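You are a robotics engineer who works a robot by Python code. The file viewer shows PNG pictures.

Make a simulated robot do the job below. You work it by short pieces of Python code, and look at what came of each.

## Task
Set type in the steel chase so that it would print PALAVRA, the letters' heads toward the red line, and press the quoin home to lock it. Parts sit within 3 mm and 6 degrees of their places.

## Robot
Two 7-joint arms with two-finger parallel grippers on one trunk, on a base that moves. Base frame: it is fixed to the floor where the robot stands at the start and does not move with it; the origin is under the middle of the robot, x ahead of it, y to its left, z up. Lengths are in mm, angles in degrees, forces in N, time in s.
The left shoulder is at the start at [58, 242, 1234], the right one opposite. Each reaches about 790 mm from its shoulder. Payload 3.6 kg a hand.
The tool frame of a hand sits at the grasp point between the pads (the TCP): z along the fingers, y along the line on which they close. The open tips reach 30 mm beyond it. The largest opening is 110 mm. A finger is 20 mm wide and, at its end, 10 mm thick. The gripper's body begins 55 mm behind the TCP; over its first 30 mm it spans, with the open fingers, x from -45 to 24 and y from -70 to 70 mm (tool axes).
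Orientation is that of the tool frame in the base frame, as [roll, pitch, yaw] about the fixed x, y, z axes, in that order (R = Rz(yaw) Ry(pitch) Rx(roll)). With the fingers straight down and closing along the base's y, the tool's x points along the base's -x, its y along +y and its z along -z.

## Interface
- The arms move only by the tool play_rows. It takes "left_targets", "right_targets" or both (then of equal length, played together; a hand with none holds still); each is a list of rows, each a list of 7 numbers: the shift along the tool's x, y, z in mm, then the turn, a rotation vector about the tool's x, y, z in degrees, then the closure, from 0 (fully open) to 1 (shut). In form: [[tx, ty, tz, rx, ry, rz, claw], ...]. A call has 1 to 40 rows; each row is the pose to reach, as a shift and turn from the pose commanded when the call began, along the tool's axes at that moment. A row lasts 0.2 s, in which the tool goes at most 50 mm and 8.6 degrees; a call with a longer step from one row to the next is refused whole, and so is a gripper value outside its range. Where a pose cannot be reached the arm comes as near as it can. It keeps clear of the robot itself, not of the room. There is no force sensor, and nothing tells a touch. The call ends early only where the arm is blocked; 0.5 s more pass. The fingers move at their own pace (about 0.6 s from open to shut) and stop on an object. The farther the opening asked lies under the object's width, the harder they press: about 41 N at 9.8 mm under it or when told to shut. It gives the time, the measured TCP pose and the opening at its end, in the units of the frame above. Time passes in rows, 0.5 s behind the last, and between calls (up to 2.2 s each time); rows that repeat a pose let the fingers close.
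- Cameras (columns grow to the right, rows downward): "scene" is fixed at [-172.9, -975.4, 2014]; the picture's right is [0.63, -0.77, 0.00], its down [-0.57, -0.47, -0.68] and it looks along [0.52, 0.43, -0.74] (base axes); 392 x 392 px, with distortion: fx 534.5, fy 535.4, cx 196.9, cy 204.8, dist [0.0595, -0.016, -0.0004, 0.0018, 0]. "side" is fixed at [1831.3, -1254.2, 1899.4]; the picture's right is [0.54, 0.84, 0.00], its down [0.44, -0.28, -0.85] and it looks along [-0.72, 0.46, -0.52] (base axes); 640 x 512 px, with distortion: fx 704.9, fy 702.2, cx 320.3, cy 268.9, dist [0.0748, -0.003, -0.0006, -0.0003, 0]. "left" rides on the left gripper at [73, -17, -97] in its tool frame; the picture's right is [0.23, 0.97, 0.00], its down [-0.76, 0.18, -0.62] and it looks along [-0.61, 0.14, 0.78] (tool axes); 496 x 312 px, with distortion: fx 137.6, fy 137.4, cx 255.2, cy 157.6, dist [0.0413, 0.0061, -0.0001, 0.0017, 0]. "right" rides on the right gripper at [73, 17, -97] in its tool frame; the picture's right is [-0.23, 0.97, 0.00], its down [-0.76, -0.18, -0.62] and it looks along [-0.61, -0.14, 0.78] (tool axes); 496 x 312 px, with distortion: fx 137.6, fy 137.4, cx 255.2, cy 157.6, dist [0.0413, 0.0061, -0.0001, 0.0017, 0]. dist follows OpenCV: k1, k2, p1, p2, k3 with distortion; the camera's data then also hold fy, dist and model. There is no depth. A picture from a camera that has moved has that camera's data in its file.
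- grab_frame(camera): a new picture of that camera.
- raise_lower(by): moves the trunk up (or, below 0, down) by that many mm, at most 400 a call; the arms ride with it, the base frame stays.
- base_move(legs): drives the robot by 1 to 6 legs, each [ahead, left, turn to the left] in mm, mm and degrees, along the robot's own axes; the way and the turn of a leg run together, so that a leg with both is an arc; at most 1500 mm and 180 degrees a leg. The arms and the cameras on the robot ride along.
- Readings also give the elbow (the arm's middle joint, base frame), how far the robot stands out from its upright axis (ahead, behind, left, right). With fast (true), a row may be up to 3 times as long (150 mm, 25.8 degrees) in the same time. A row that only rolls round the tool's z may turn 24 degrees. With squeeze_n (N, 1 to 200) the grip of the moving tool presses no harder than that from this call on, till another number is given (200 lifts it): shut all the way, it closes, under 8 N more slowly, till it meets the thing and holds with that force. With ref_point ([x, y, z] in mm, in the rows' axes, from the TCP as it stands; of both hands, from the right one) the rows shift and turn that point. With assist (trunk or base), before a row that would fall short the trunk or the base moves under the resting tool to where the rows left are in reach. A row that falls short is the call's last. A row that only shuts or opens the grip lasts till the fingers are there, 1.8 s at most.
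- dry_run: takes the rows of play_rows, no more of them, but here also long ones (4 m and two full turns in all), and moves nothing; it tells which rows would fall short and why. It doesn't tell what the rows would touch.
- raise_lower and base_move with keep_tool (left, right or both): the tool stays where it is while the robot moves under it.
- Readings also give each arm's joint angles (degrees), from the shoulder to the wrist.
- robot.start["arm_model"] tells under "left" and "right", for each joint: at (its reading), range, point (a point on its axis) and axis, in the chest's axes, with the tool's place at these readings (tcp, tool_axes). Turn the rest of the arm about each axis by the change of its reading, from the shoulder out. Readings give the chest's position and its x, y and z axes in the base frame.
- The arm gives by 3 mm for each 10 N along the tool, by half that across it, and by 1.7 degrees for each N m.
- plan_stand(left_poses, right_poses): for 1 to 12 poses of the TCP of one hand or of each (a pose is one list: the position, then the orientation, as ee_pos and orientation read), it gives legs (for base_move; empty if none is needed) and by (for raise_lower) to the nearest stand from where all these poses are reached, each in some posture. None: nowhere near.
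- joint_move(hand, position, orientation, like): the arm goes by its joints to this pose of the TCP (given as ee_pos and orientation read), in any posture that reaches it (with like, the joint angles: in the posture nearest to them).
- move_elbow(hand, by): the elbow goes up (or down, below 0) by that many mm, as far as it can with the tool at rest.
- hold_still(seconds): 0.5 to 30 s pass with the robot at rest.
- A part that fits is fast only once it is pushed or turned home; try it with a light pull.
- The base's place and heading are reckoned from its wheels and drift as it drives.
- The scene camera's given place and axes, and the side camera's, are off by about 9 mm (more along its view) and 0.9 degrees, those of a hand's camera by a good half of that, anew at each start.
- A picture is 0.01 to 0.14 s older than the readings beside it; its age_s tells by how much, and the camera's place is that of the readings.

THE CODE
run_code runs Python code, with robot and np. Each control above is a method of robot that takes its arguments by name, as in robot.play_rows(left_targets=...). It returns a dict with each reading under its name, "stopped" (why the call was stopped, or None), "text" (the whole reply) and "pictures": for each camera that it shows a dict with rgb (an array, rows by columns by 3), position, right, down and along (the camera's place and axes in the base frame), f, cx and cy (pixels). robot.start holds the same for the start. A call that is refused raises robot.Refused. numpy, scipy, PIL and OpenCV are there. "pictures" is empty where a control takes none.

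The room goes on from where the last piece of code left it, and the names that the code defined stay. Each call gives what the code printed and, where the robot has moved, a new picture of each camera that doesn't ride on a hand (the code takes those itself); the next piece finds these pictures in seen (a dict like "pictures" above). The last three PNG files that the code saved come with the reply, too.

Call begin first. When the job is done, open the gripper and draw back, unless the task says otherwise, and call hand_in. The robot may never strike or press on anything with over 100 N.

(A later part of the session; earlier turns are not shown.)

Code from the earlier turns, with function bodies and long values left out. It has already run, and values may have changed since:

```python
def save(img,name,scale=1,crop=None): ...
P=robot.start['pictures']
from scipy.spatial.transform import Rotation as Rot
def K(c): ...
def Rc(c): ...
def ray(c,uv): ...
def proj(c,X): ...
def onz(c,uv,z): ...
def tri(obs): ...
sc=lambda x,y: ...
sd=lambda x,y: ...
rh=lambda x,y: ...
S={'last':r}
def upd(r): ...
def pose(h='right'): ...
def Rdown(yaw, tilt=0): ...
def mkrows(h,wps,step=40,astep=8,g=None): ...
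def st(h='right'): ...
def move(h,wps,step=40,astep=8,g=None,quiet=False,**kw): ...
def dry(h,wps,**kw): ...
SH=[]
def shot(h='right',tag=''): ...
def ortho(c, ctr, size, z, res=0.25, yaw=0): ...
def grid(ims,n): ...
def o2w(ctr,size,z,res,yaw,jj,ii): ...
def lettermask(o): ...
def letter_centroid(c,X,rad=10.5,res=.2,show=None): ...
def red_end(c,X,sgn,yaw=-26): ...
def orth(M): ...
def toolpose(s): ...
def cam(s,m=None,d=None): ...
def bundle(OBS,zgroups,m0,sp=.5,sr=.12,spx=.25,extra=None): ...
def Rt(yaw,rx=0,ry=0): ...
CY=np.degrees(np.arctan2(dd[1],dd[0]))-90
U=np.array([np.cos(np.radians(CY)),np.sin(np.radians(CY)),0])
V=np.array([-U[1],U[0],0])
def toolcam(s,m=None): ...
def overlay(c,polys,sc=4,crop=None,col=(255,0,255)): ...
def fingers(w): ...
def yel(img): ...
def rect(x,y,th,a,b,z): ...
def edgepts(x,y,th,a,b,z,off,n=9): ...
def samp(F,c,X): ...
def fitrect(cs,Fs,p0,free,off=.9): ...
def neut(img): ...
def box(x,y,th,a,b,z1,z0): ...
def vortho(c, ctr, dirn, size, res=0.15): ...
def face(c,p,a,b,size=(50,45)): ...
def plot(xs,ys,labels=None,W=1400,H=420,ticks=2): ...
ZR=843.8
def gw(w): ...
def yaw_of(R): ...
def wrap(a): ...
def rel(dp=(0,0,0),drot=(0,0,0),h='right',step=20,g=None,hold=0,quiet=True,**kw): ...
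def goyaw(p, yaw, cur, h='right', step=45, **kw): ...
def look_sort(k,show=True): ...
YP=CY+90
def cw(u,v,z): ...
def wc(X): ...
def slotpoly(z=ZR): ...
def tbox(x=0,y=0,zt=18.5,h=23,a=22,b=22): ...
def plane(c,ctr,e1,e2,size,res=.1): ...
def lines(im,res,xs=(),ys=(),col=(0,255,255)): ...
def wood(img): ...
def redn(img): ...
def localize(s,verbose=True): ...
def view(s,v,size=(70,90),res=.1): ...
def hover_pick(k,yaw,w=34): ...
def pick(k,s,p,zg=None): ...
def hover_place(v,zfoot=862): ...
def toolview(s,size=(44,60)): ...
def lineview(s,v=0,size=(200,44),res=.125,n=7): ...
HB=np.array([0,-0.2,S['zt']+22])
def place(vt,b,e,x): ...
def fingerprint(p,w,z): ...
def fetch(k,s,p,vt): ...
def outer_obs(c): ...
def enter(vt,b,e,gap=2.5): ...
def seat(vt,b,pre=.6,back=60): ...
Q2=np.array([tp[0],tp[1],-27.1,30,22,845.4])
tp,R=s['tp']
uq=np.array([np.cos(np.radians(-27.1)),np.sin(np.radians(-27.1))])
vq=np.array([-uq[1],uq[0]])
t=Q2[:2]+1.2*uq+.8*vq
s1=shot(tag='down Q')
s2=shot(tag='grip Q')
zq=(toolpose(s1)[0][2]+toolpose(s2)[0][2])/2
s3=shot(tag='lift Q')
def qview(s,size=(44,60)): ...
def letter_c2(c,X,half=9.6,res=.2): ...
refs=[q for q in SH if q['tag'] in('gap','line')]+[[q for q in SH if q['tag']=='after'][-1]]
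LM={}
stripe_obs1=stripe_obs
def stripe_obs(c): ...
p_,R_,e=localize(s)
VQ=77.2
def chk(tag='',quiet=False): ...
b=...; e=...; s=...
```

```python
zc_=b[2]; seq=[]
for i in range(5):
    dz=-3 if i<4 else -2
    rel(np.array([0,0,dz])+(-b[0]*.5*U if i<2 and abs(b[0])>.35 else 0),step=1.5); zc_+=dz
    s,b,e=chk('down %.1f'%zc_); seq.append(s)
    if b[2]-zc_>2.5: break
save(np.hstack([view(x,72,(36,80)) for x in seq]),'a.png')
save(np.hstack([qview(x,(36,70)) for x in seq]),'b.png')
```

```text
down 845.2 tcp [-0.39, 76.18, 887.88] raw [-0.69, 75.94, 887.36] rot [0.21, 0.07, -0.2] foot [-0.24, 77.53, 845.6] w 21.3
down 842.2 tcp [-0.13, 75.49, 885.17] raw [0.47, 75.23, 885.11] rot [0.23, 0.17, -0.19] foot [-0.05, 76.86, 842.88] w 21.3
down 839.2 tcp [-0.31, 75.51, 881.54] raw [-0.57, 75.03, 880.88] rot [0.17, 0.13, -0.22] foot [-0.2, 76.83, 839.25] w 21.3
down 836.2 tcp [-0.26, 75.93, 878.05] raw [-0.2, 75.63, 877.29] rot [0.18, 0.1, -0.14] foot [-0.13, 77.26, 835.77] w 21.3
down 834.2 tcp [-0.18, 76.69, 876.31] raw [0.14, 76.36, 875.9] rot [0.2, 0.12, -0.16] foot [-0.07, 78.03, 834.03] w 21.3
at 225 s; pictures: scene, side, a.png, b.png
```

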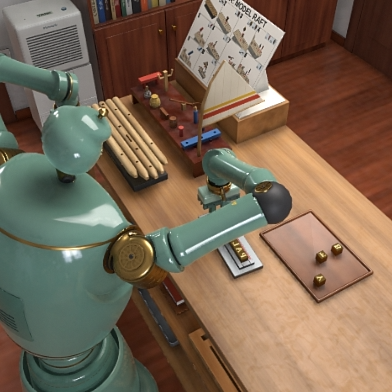

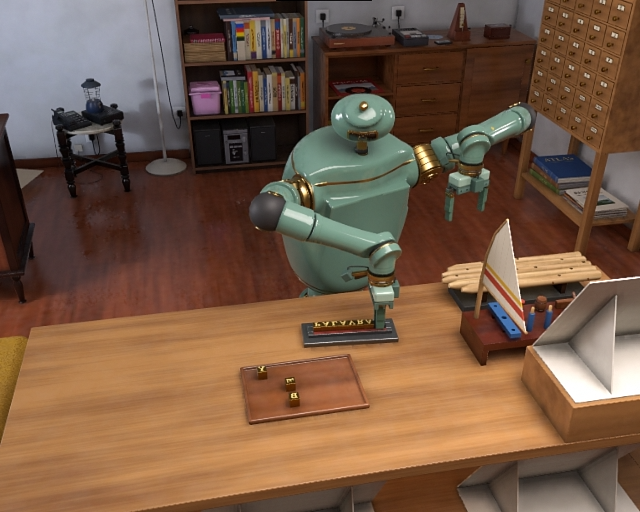

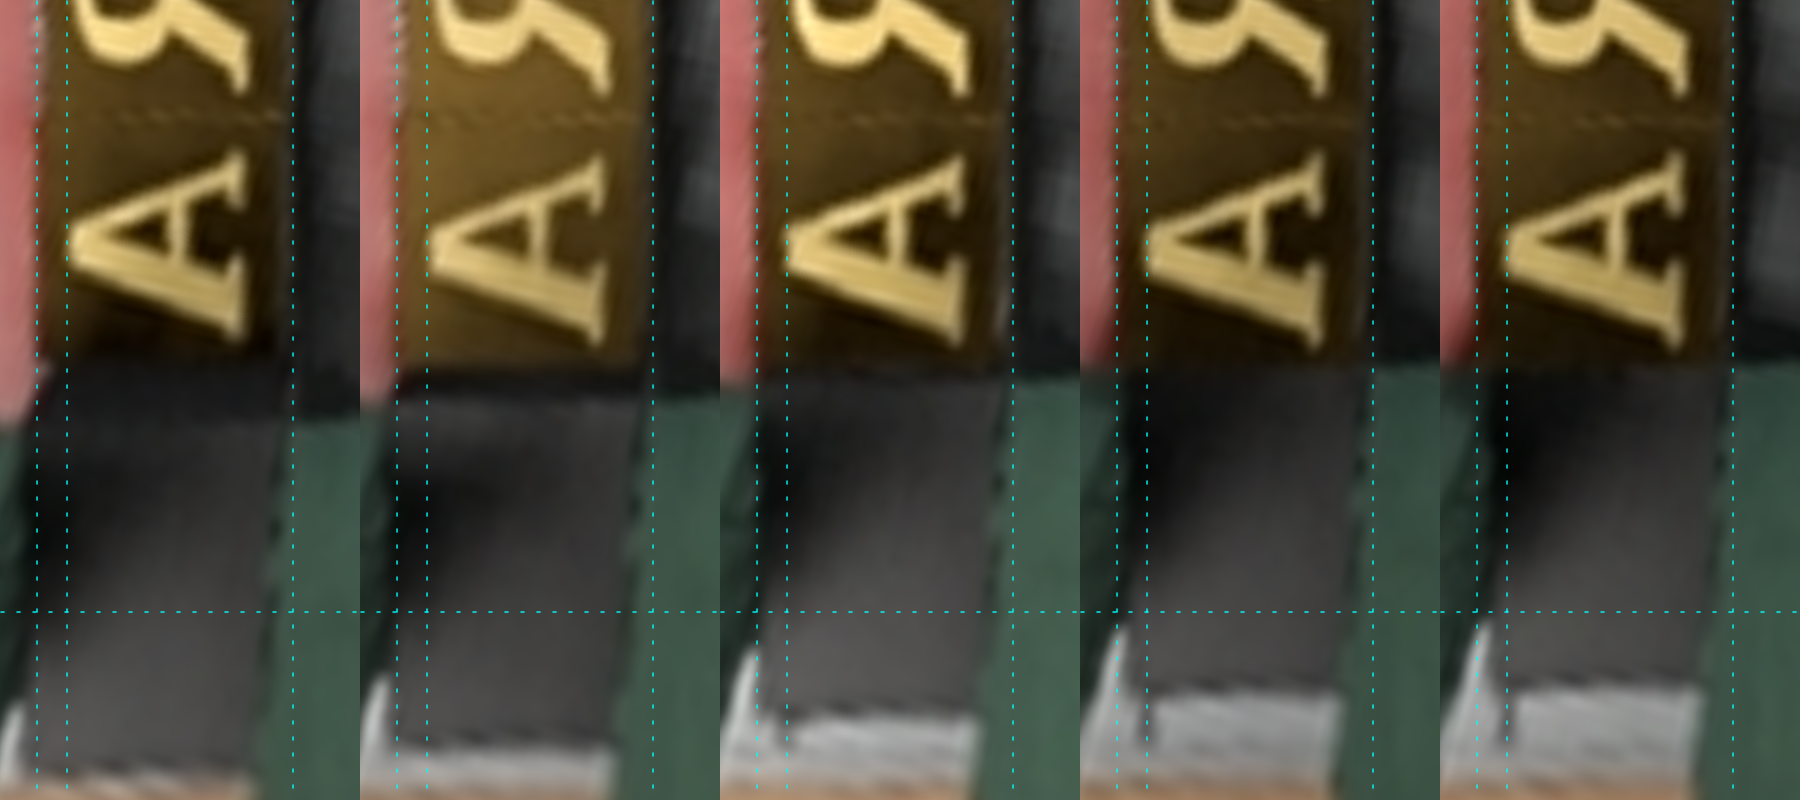

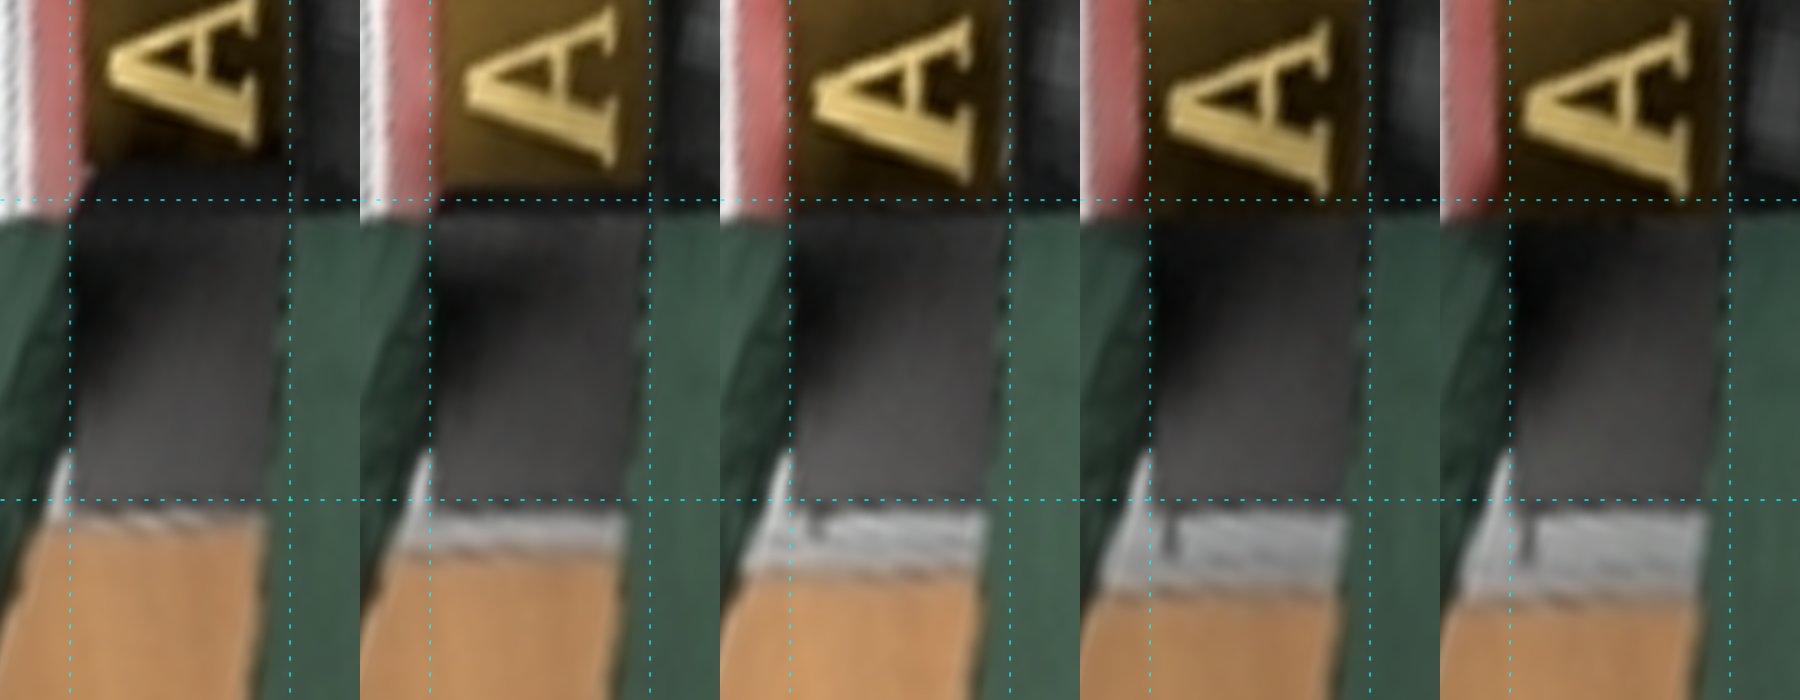

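```python
rel([0,0,-3],step=1,hold=1); zc_-=3
sa,b,e=chk('push %.1f'%zc_)
rel([0,0,2],step=1)
rel(g=gw(32),hold=2)
sb,b,e=chk('released')
rel([0,0,20],step=10)
sc_,b,e=chk('above')
save(np.hstack([qview(x,(44,70)) for x in (seq[-1],sa,sb)]),'b.png')
save(np.hstack([lines(plane(cam(x),cw(0,72,853.6),-U,V,(44,70),.1),.1,(-11,11),(61-72,62.5-72,92.5-72)) for x in (seq[-1],sa,sb,sc_)]),'a.png')
```

```text
push 831.2 tcp [-0.08, 77.16, 876.42] raw [0.28, 76.88, 876.05] rot [0.17, 0.03, -0.15] foot [0.1, 78.48, 834.14] w 21.3
released tcp [-0.04, 76.43, 875.07] raw [-0.59, 76.35, 874.55] rot [0.19, 0.06, -0.21] foot [0.12, 77.77, 832.79] w 32.2
above tcp [-0.19, 76.36, 895.61] raw [0.16, 76.79, 895.89] rot [0.15, 0.07, -0.14] foot [-0.03, 77.67, 853.32] w 32.2
at 229 s; pictures: scene, side, b.png, a.png
```

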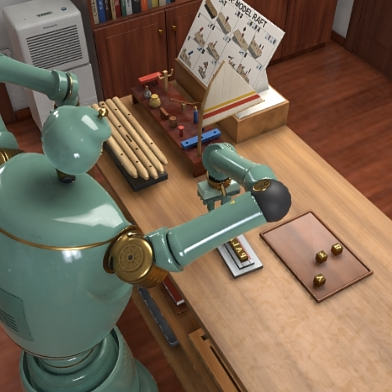

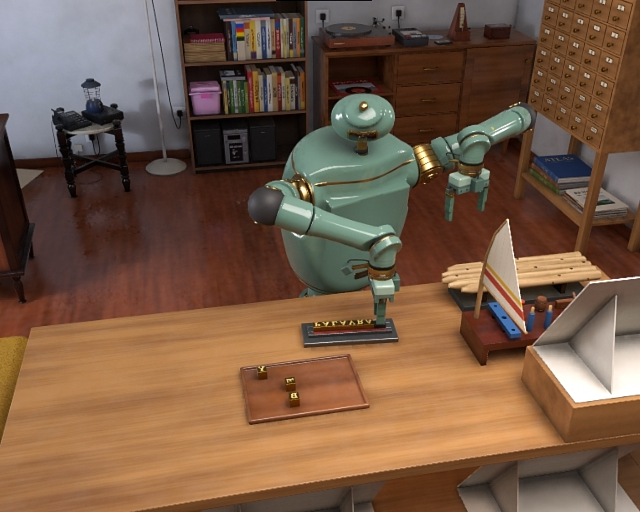

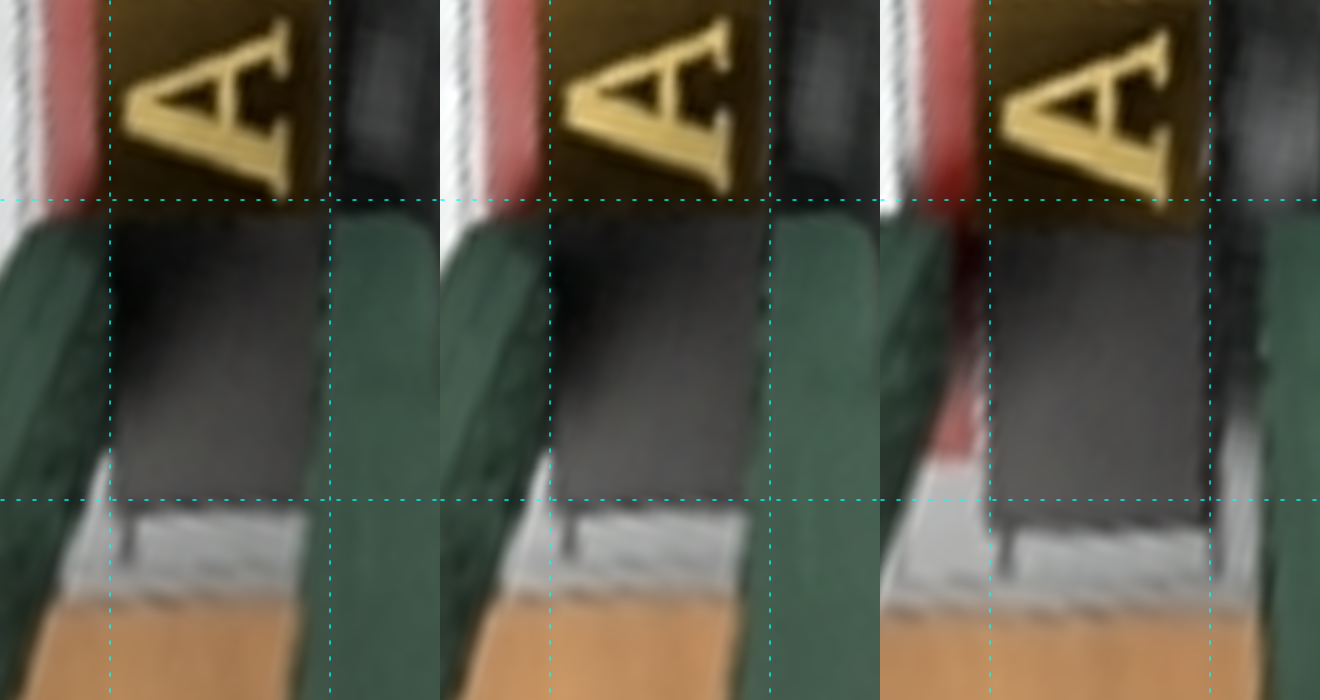

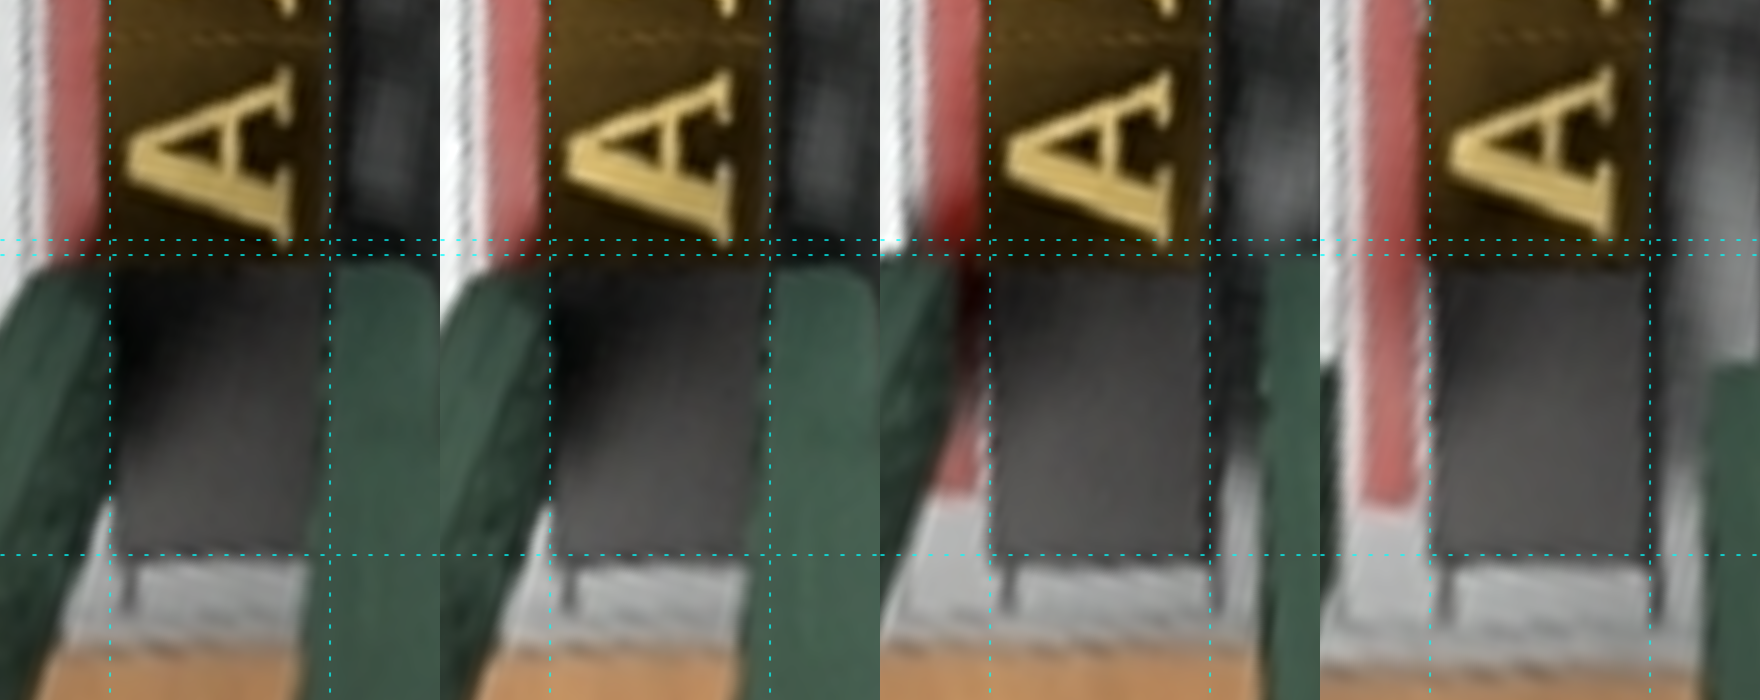

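```python
HB[:]=[0,-.2,30]
rel(g=1,hold=4,squeeze_n=30)
s,b,e=chk('shut')
rel(-b[0]*U+(78.2-b[1])*V+np.array([0,0,856-b[2]]),step=4)
s,b,e=chk('over'); zc_=b[2]; seq=[s]
for dz in (-3,-3,-3,-3,-3):
    r=rel([0,0,dz],step=1,hold=1); zc_+=dz
    s,b,e=chk('press %.1f'%zc_); seq.append(s)
    print('   est. force',round((b[2]-zc_)/.3))
    if r['stopped'] or (b[2]-zc_)>11: break
save(np.hstack([overlay(cam(x),[],4,(225,70,300,190)) for x in seq]),'a.png')
```

```text
shut tcp [-0.25, 76.86, 895.57] raw [-0.49, 76.44, 895.16] rot [-0.01, 0.19, -0.08] foot [-0.16, 76.85, 865.57] w 0.0
over tcp [-0.14, 77.74, 885.96] raw [0.66, 77.48, 885.88] rot [-0.01, 0.1, -0.14] foot [0.0, 77.74, 855.96] w 0.0
press 853.0 tcp [-0.2, 77.37, 884.25] raw [0.29, 76.96, 884.02] rot [-0.03, 0.09, -0.12] foot [-0.05, 77.36, 854.25] w 0.0
   est. force 4
press 850.0 tcp [-0.2, 77.37, 884.22] raw [0.28, 76.98, 884.03] rot [-0.02, 0.02, -0.15] foot [-0.01, 77.36, 854.22] w 0.0
   est. force 14
press 847.0 tcp [-0.29, 77.39, 884.2] raw [0.24, 76.98, 884.0] rot [-0.02, -0.06, -0.13] foot [-0.06, 77.38, 854.2] w 0.0
   est. force 24
press 844.0 tcp [-0.36, 77.32, 884.56] raw [0.03, 76.65, 884.33] rot [0.01, -0.13, -0.14] foot [-0.09, 77.32, 854.56] w 0.0
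   est. force 35
press 841.0 tcp [-0.43, 77.3, 884.48] raw [0.02, 76.65, 884.32] rot [0.06, -0.21, -0.13] foot [-0.12, 77.33, 854.48] w 0.0
   est. force 45
at 236 s; pictures: scene, side, a.png
```

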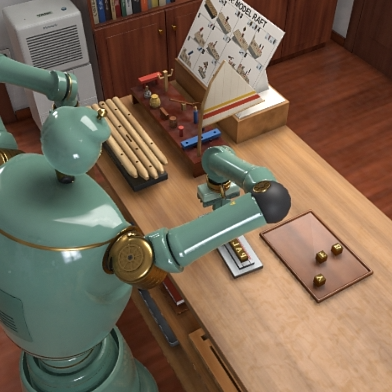

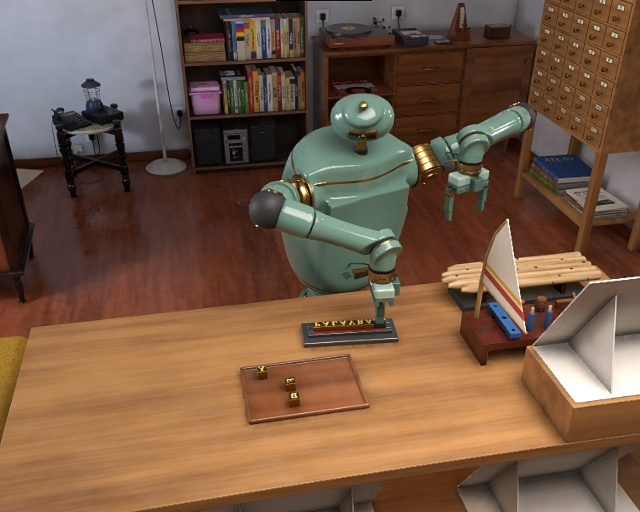

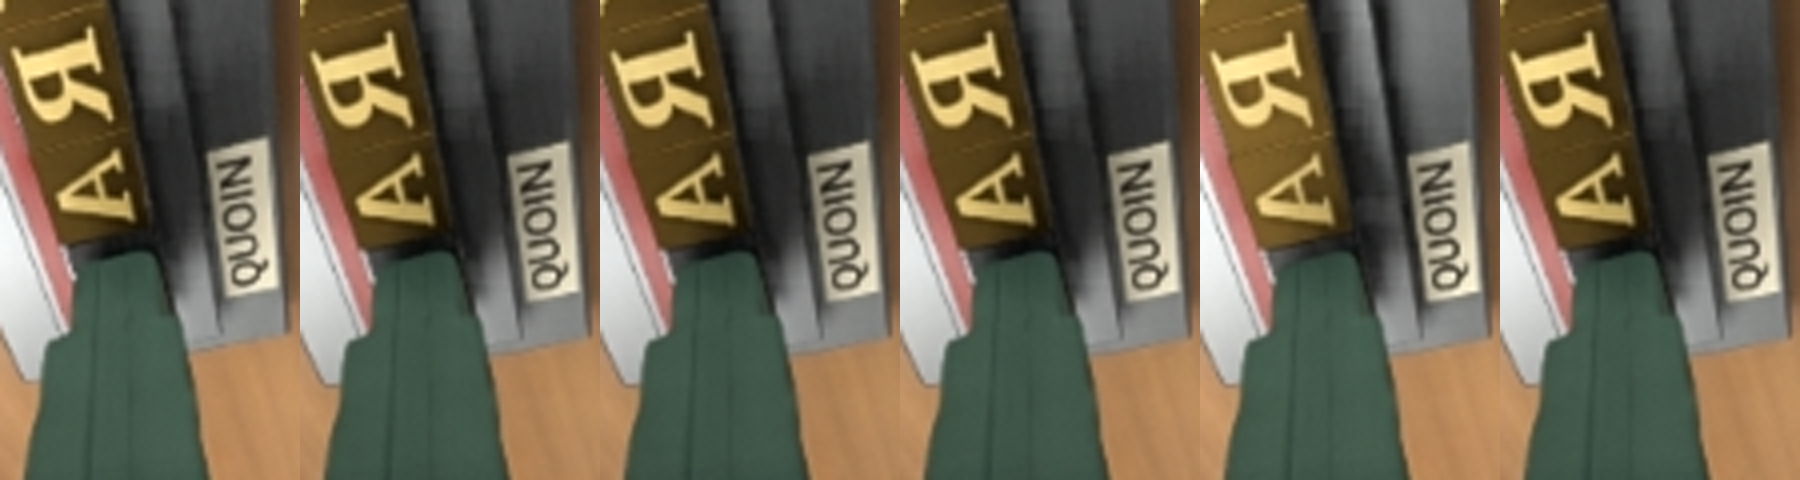

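```python
rel([0,0,13+12],step=4)
rel(g=gw(32),hold=3)
s0,b,e=chk('open')
rel(-b[0]*U+(78-b[1])*V+np.array([0,0,847.0-b[2]]),step=5)
s1,b,e=chk('at quoin')
rel(g=1,hold=10,squeeze_n=3)
s2,b,e=chk('weak grip')
rel([0,0,4],step=.7,hold=1)
s3,b,e=chk('pull 4')
def qv(x): return lines(plane(cam(x),cw(0,72,854.2),-U,V,(44,70),.1),.1,(-11,11),(61-72,62.5-72,92.5-72))
save(np.hstack([qv(x) for x in (s0,s1,s2,s3)]),'a.png')
save(np.hstack([qview(x,(44,70)) for x in (s2,s3)]),'b.png')
```

```text
open tcp [0.17, 77.44, 895.8] raw [0.58, 76.86, 895.77] rot [-0.08, 0.2, -0.2] foot [0.26, 77.4, 865.8] w 32.2
at quoin tcp [-0.8, 77.63, 877.53] raw [-0.87, 77.1, 877.43] rot [-0.04, 0.19, -0.23] foot [-0.7, 77.61, 847.53] w 32.2
weak grip tcp [-0.53, 77.79, 877.28] raw [-0.46, 77.22, 877.16] rot [0.06, 0.15, -0.16] foot [-0.41, 77.82, 847.28] w 22.0
pull 4 tcp [-0.14, 77.76, 880.22] raw [-0.06, 77.84, 880.0] rot [0.13, 0.21, -0.23] foot [-0.04, 77.83, 850.22] w 22.0
at 245 s; pictures: scene, side, a.png, b.png
```

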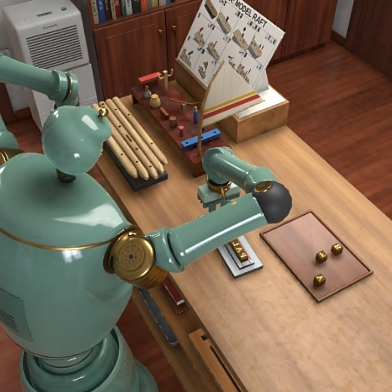

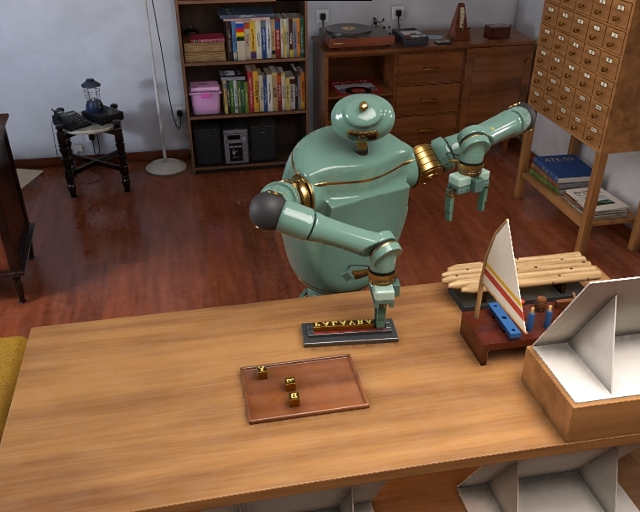

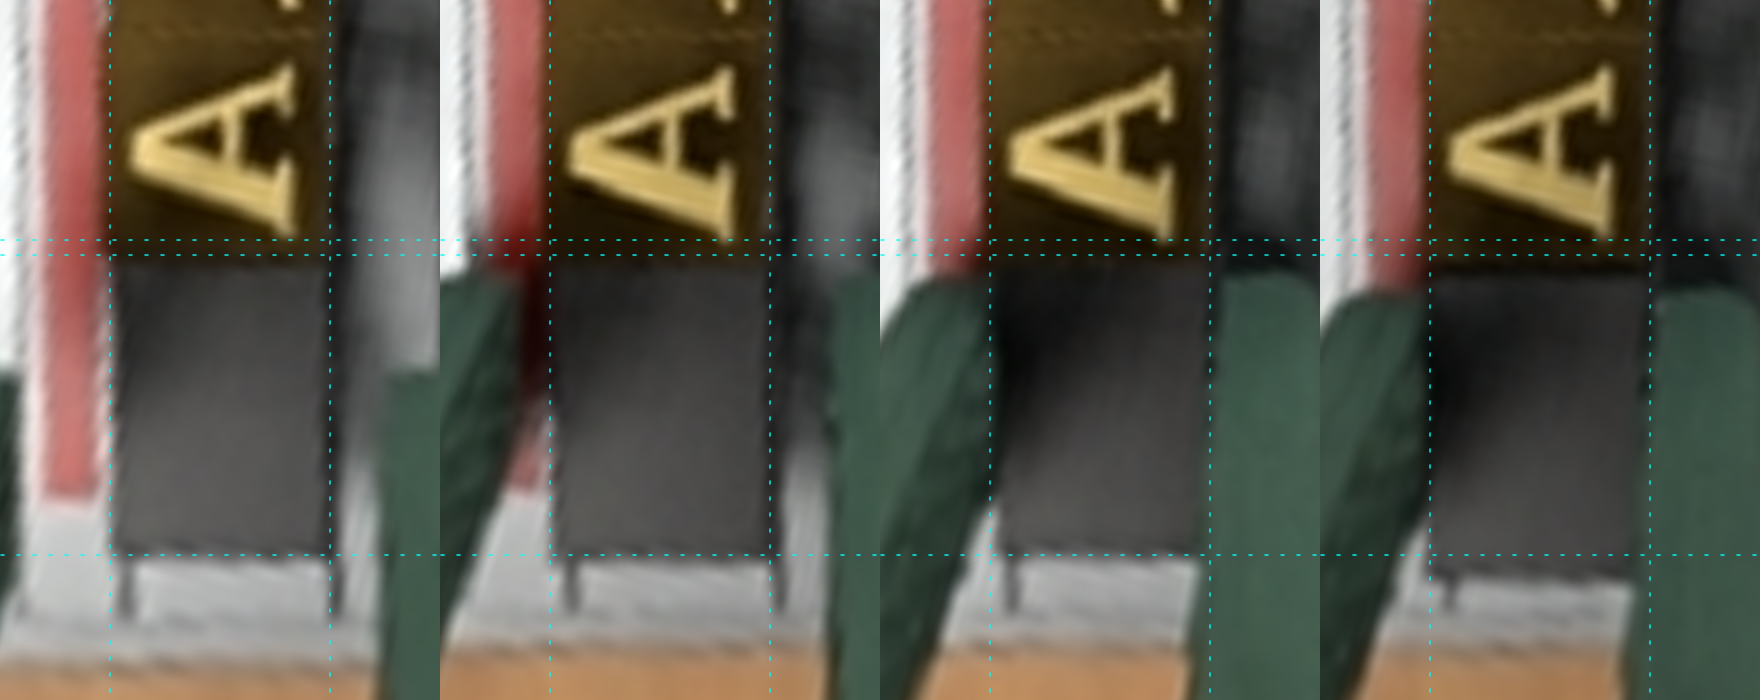

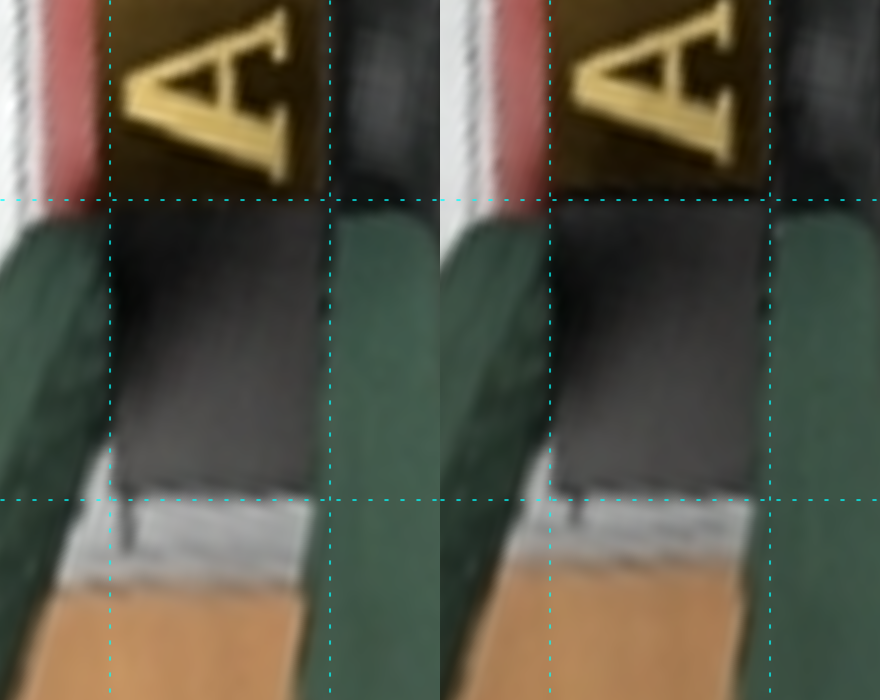

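```python
rel(g=1,hold=3,squeeze_n=25)
s,b,e=chk('firm')
rel([0,0,22],step=3)
s4,b,e=chk('out')
rel(np.array([0,0,0])+70*V,step=25)
s5,b,e=chk('beyond')
save(overlay(cam(s5),[],6,(190,20,330,190)),'a.png')
save(np.hstack([lines(plane(cam(s5),cw(0,77,z),-U,V,(60,70),.1),.1,(-11.3,11.3),(61-77,93.2-77)) for z in (ZR,834)]),'b.png')
print(S['last']['text'])
```

```text
firm tcp [-0.33, 78.31, 880.47] raw [-0.2, 78.12, 880.11] rot [0.14, 0.19, -0.2] foot [-0.22, 78.38, 850.47] w 21.4
out tcp [-0.63, 78.02, 902.76] raw [-1.04, 77.32, 902.21] rot [0.15, 0.19, -0.14] foot [-0.53, 78.1, 872.76] w 21.4
beyond tcp [0.31, 134.83, 902.75] raw [0.21, 134.97, 902.74] rot [0.19, 0.2, -0.2] foot [0.4, 134.93, 872.75] w 21.4
time: 248.6
left_ee_pos: [497.9, 58.2, 1019.8]
left_orientation: [-179.7, 0.0, 179.8]
left_width: 110.0
left_joint angles: [156.7, 61.5, -109.1, 140.9, 159.9, -108.2, 109.7]
left_elbow: [400.7, 331.8, 1197.6]
right_ee_pos: [677.5, -295.2, 903.2]
right_orientation: [179.8, 0.1, -116.6]
right_width: 21.4
right_joint angles: [-65.9, 146.7, 84.3, 105.5, 129.8, -105.1, 41.3]
right_elbow: [558.1, -560.5, 1104.2]
right hand out of reach, approached as far as the arm can: row 3 (row 3: joint 1, 2 at its end (1 is at the shoulder); short by 13.0 mm and 0.0 degrees)
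right joints allow a turn about the tool's z of: [130.0, -210.0]
trunk travel left (down, up): [-186.0, 577.0]
robot x, y, heading: [167.1, -166.7, 0.1]
stands out: [570.0, 281.0, 570.0, 451.0]
chest position: [265.4, -170.2, 1074.0]
chest axes: [[0.9631, -0.0025, -0.2691], [0.0026, 1.0, 0.0], [0.2691, -0.0007, 0.9631]]
at 249 s; pictures: scene, side, a.png, b.png
```

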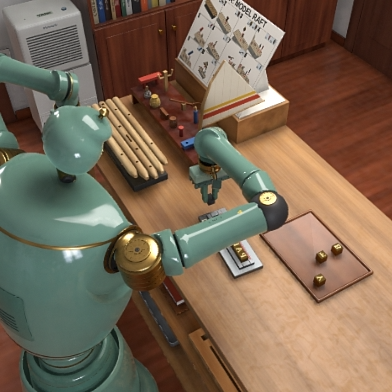

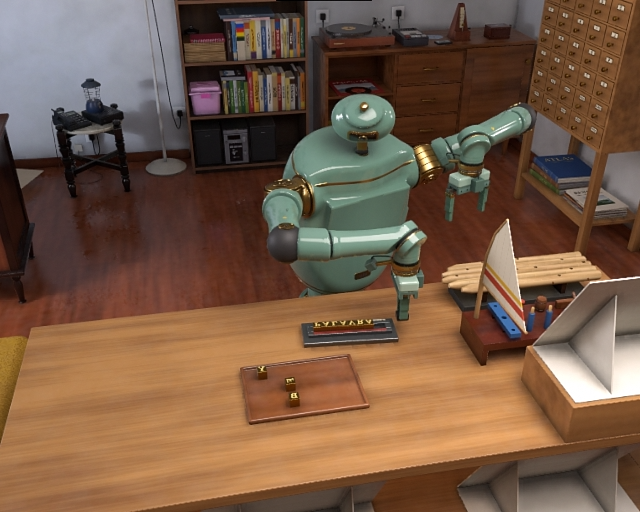

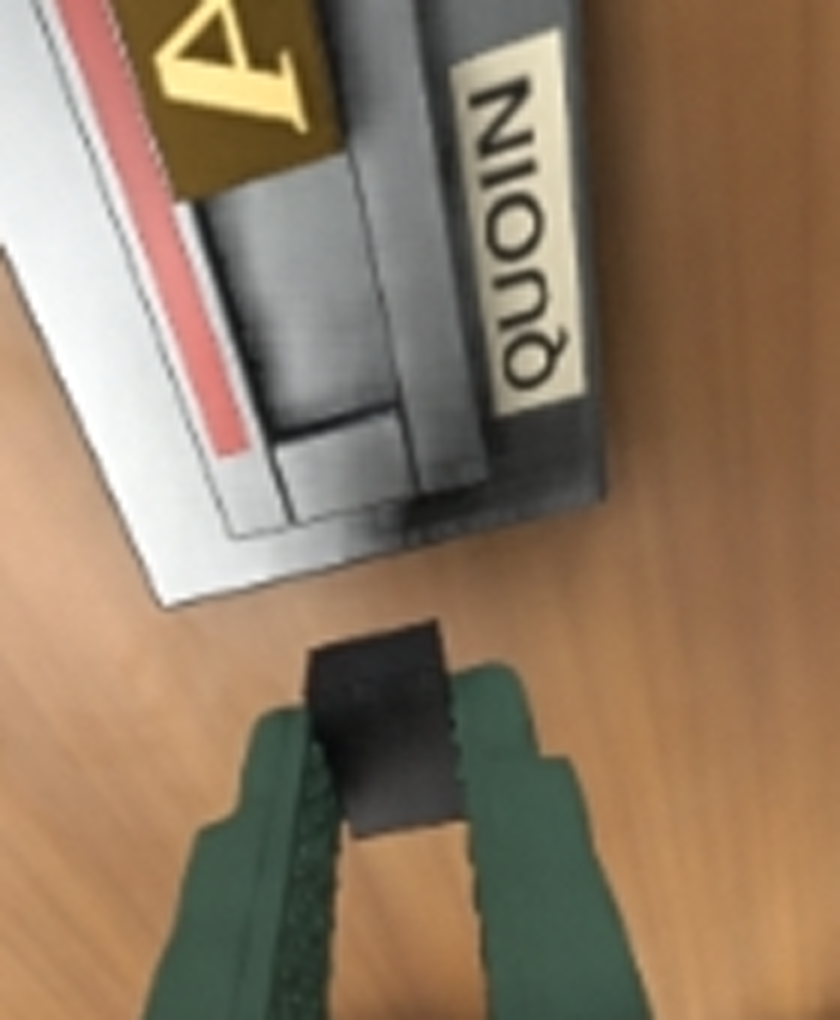

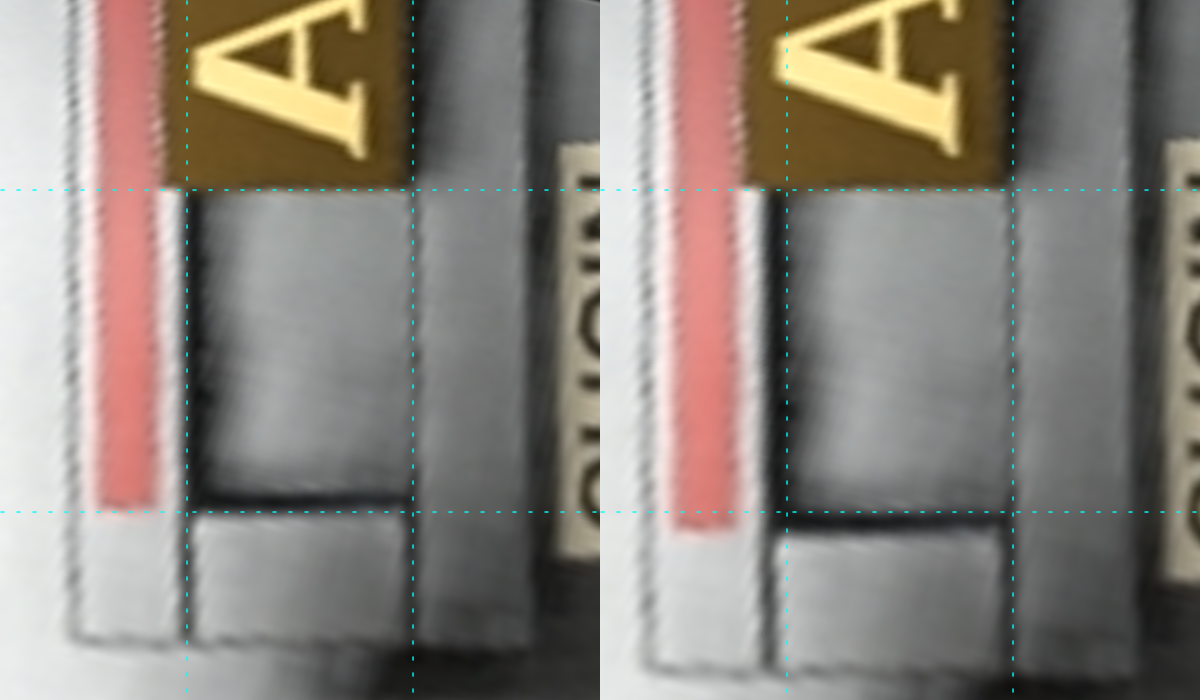

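```python
print('mast foot',tri([(P['scene'],(198.5,155)),(P['side'],(476,317))]),'boom end',tri([(P['scene'],(264,100)),(P['side'],(526,333))]),'raft end',tri([(P['scene'],(134,176)),(P['side'],(443,279))]))
move('right',[(cw(0,100,930),Rdown(YP)),([630,-400,1030],Rdown(YP))],step=35)
def Rh(heading,down=0):
    # fingers horizontal along heading, camera below
    return Rdown(heading)*Rot.from_euler('y',-(90-down),degrees=True)
print(Rh(-65).as_matrix())
hd=np.array([np.cos(np.radians(-65)),np.sin(np.radians(-65)),0])
TL=np.array([630,-400,1030])-60*hd
for path in ([([520,0,1050],Rdown(-65)),([560,-200,1050],Rh(-65,20)),(TL,Rh(-65))],[([540,-100,1060],Rdown(-30)),([580,-280,1060],Rh(-65,45)),(TL,Rh(-65,20))]):
    rows=mkrows('left',path); print(len(rows),robot.dry_run(left_targets=rows)['text'])
```

```text
mast foot (array([ 820.8, -162.7,  867.4]), [array([-1.9, -3.6]), array([-3.8,  3.6])]) boom end (array([1044. , -249.1,  993. ]), [array([-1.7, -3.6]), array([-4.3,  4.1])]) raft end (array([619.1, -79.5, 856.5]), [array([0.4, 0.6]), array([ 0.6, -0.5])])
right t 250.2 [627.9, -401.1, 1029.3] [-179.8, 0.2, -116.5] w 21.4 q [-36.5, 128.9, 73.8, 114.5, 153.9, -113.8, 34.7] elb [461.8, -637.4, 1192.8] chest [268.3, -171.0, 1069.6]
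[[ 0.   0.9  0.4]
 [ 0.   0.4 -0.9]
 [-1.   0.  -0. ]]
22 left hand would fall short: row 16, 17, 18 (row 16: joint 4 at its end (1 is at the shoulder); short by 11.0 mm and 4.0 degrees; another posture of the arm reaches the last pose; with assist the robot looks for a place from which the rows are in reach)
17 every row is in reach
at 250 s; pictures: scene, side
```

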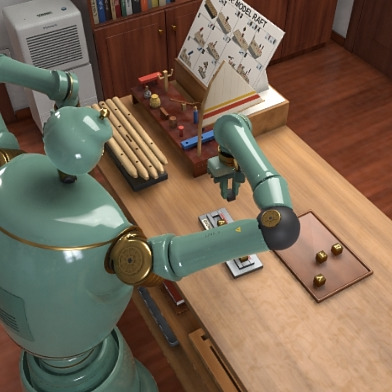

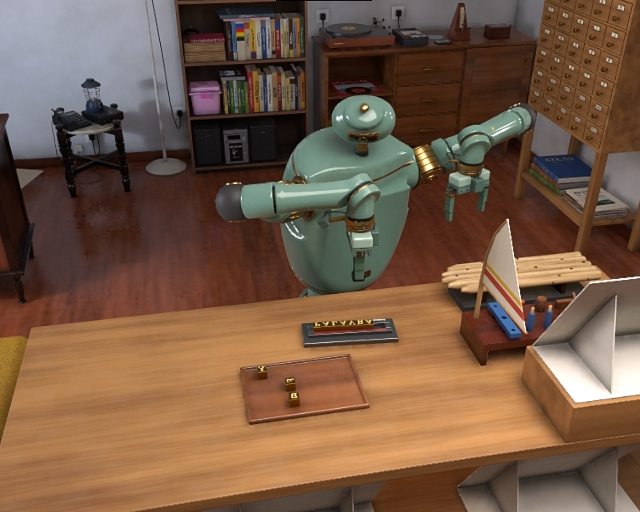

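```python
TL=np.array([628,-401,1002])-55*hd
path=[([540,-100,1060],Rdown(-30)),([565,-260,1045],Rh(-65,40)),(TL,Rh(-65,20))]
t=robot.dry_run(left_targets=mkrows('left',path,step=30,astep=6))['text']; print(t)
if 'every row' in t:
    move('left',path,step=30,astep=6); st('right')
    r=robot.grab_frame(camera='left'); cl=r['pictures']['left']
    pr,Rr=pose('right'); uv=proj(cl,pr+Rr.apply([0,0,35]))[0]; print(uv)
    save(cl['rgb'][::-1,::-1],'a.png',2.5)
    x,y=int(uv[0]),int(uv[1]); save(cl['rgb'][max(0,y-30):y+30,x-40:x+40][::-1,::-1],'b.png',12)
```

```text
every row is in reach
left t 254.8 [605.1, -351.7, 1001.3] [179.8, 69.8, 114.5] w 110.0 q [96.6, 8.6, -82.4, 118.8, 46.6, -61.8, 76.1] elb [591.8, 89.4, 1020.1] chest [266.5, -170.8, 1070.0]
right t 254.8 [628.1, -401.0, 1029.7] [-179.6, 0.1, -116.6] w 21.4 q [-36.9, 129.1, 73.8, 114.3, 153.5, -113.7, 34.6] elb [462.2, -638.0, 1191.0] chest [266.5, -170.8, 1070.0]
[254.8 137.1]
at 255 s; pictures: scene, side, a.png, b.png
```

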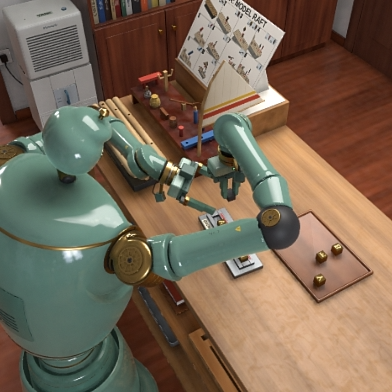

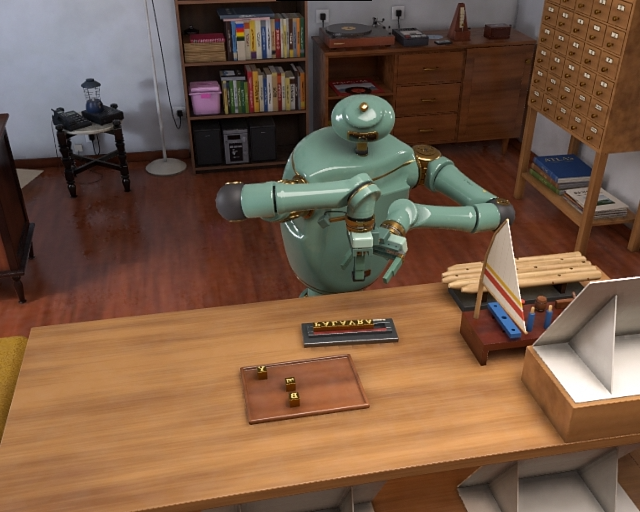

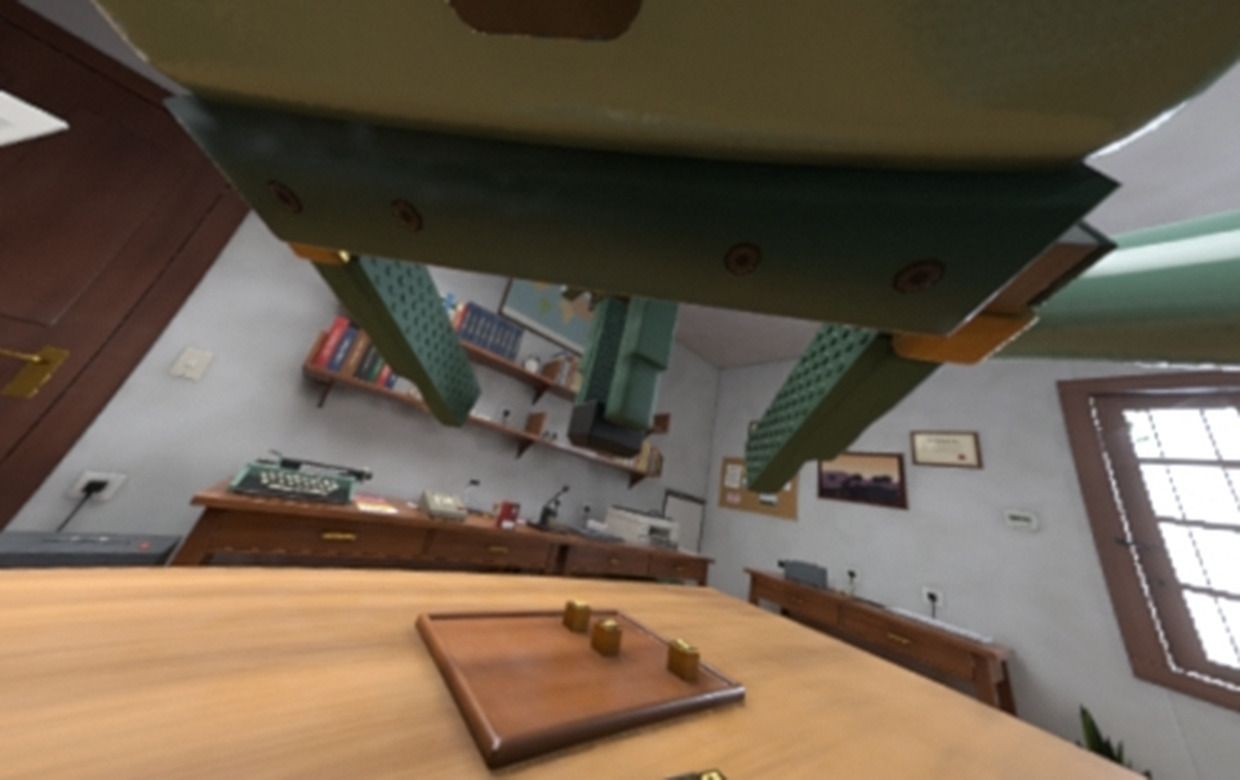

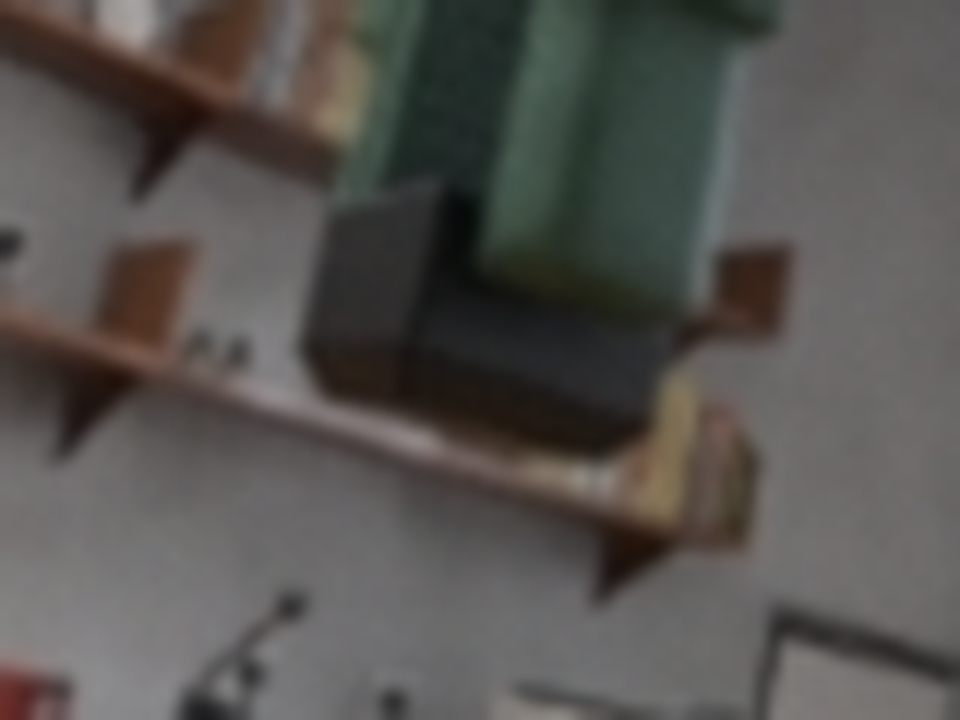

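```python
path=[([565,-260,1045],Rh(-65,40)),([540,-100,1060],Rdown(-30)),([498,58,1030],Rdown(0))]
t=robot.dry_run(left_targets=mkrows('left',path,step=30,astep=6))['text']; print(t)
if 'every row' in t:
    move('left',path,step=30,astep=6)
    move('right',[(cw(0,60,960),Rdown(YP)),(cw(0,77,930),Rdown(YP)),(cw(0,77,906),Rdown(YP))],step=25)
    S['zt']=877.3-854.2
    HB[:]=[0,-.2,S['zt']+20]
    s,b,e=chk('Q hover')
    save(np.hstack([view(s,72,(50,80)),qview(s,(50,80))]),'b.png')
```

```text
every row is in reach
left t 259.4 [495.4, 57.7, 1027.6] [-179.8, -0.2, -179.8] w 110.0 q [155.3, 61.8, -105.6, 140.5, 163.0, -111.1, 112.3] elb [401.2, 333.7, 1194.6] chest [265.7, -171.2, 1072.1]
right t 261.9 [649.5, -347.3, 907.0] [179.8, 0.2, -116.6] w 21.4 q [-54.8, 137.9, 70.7, 114.5, 129.6, -94.2, 33.6] elb [519.6, -601.6, 1143.4] chest [263.4, -170.7, 1075.7]
Q hover tcp [-1.56, 77.17, 906.91] raw [-1.37, 76.67, 906.67] rot [0.17, 0.22, -0.14] foot [-1.53, 77.3, 863.81] w 21.4
at 262 s; pictures: scene, side, b.png
```

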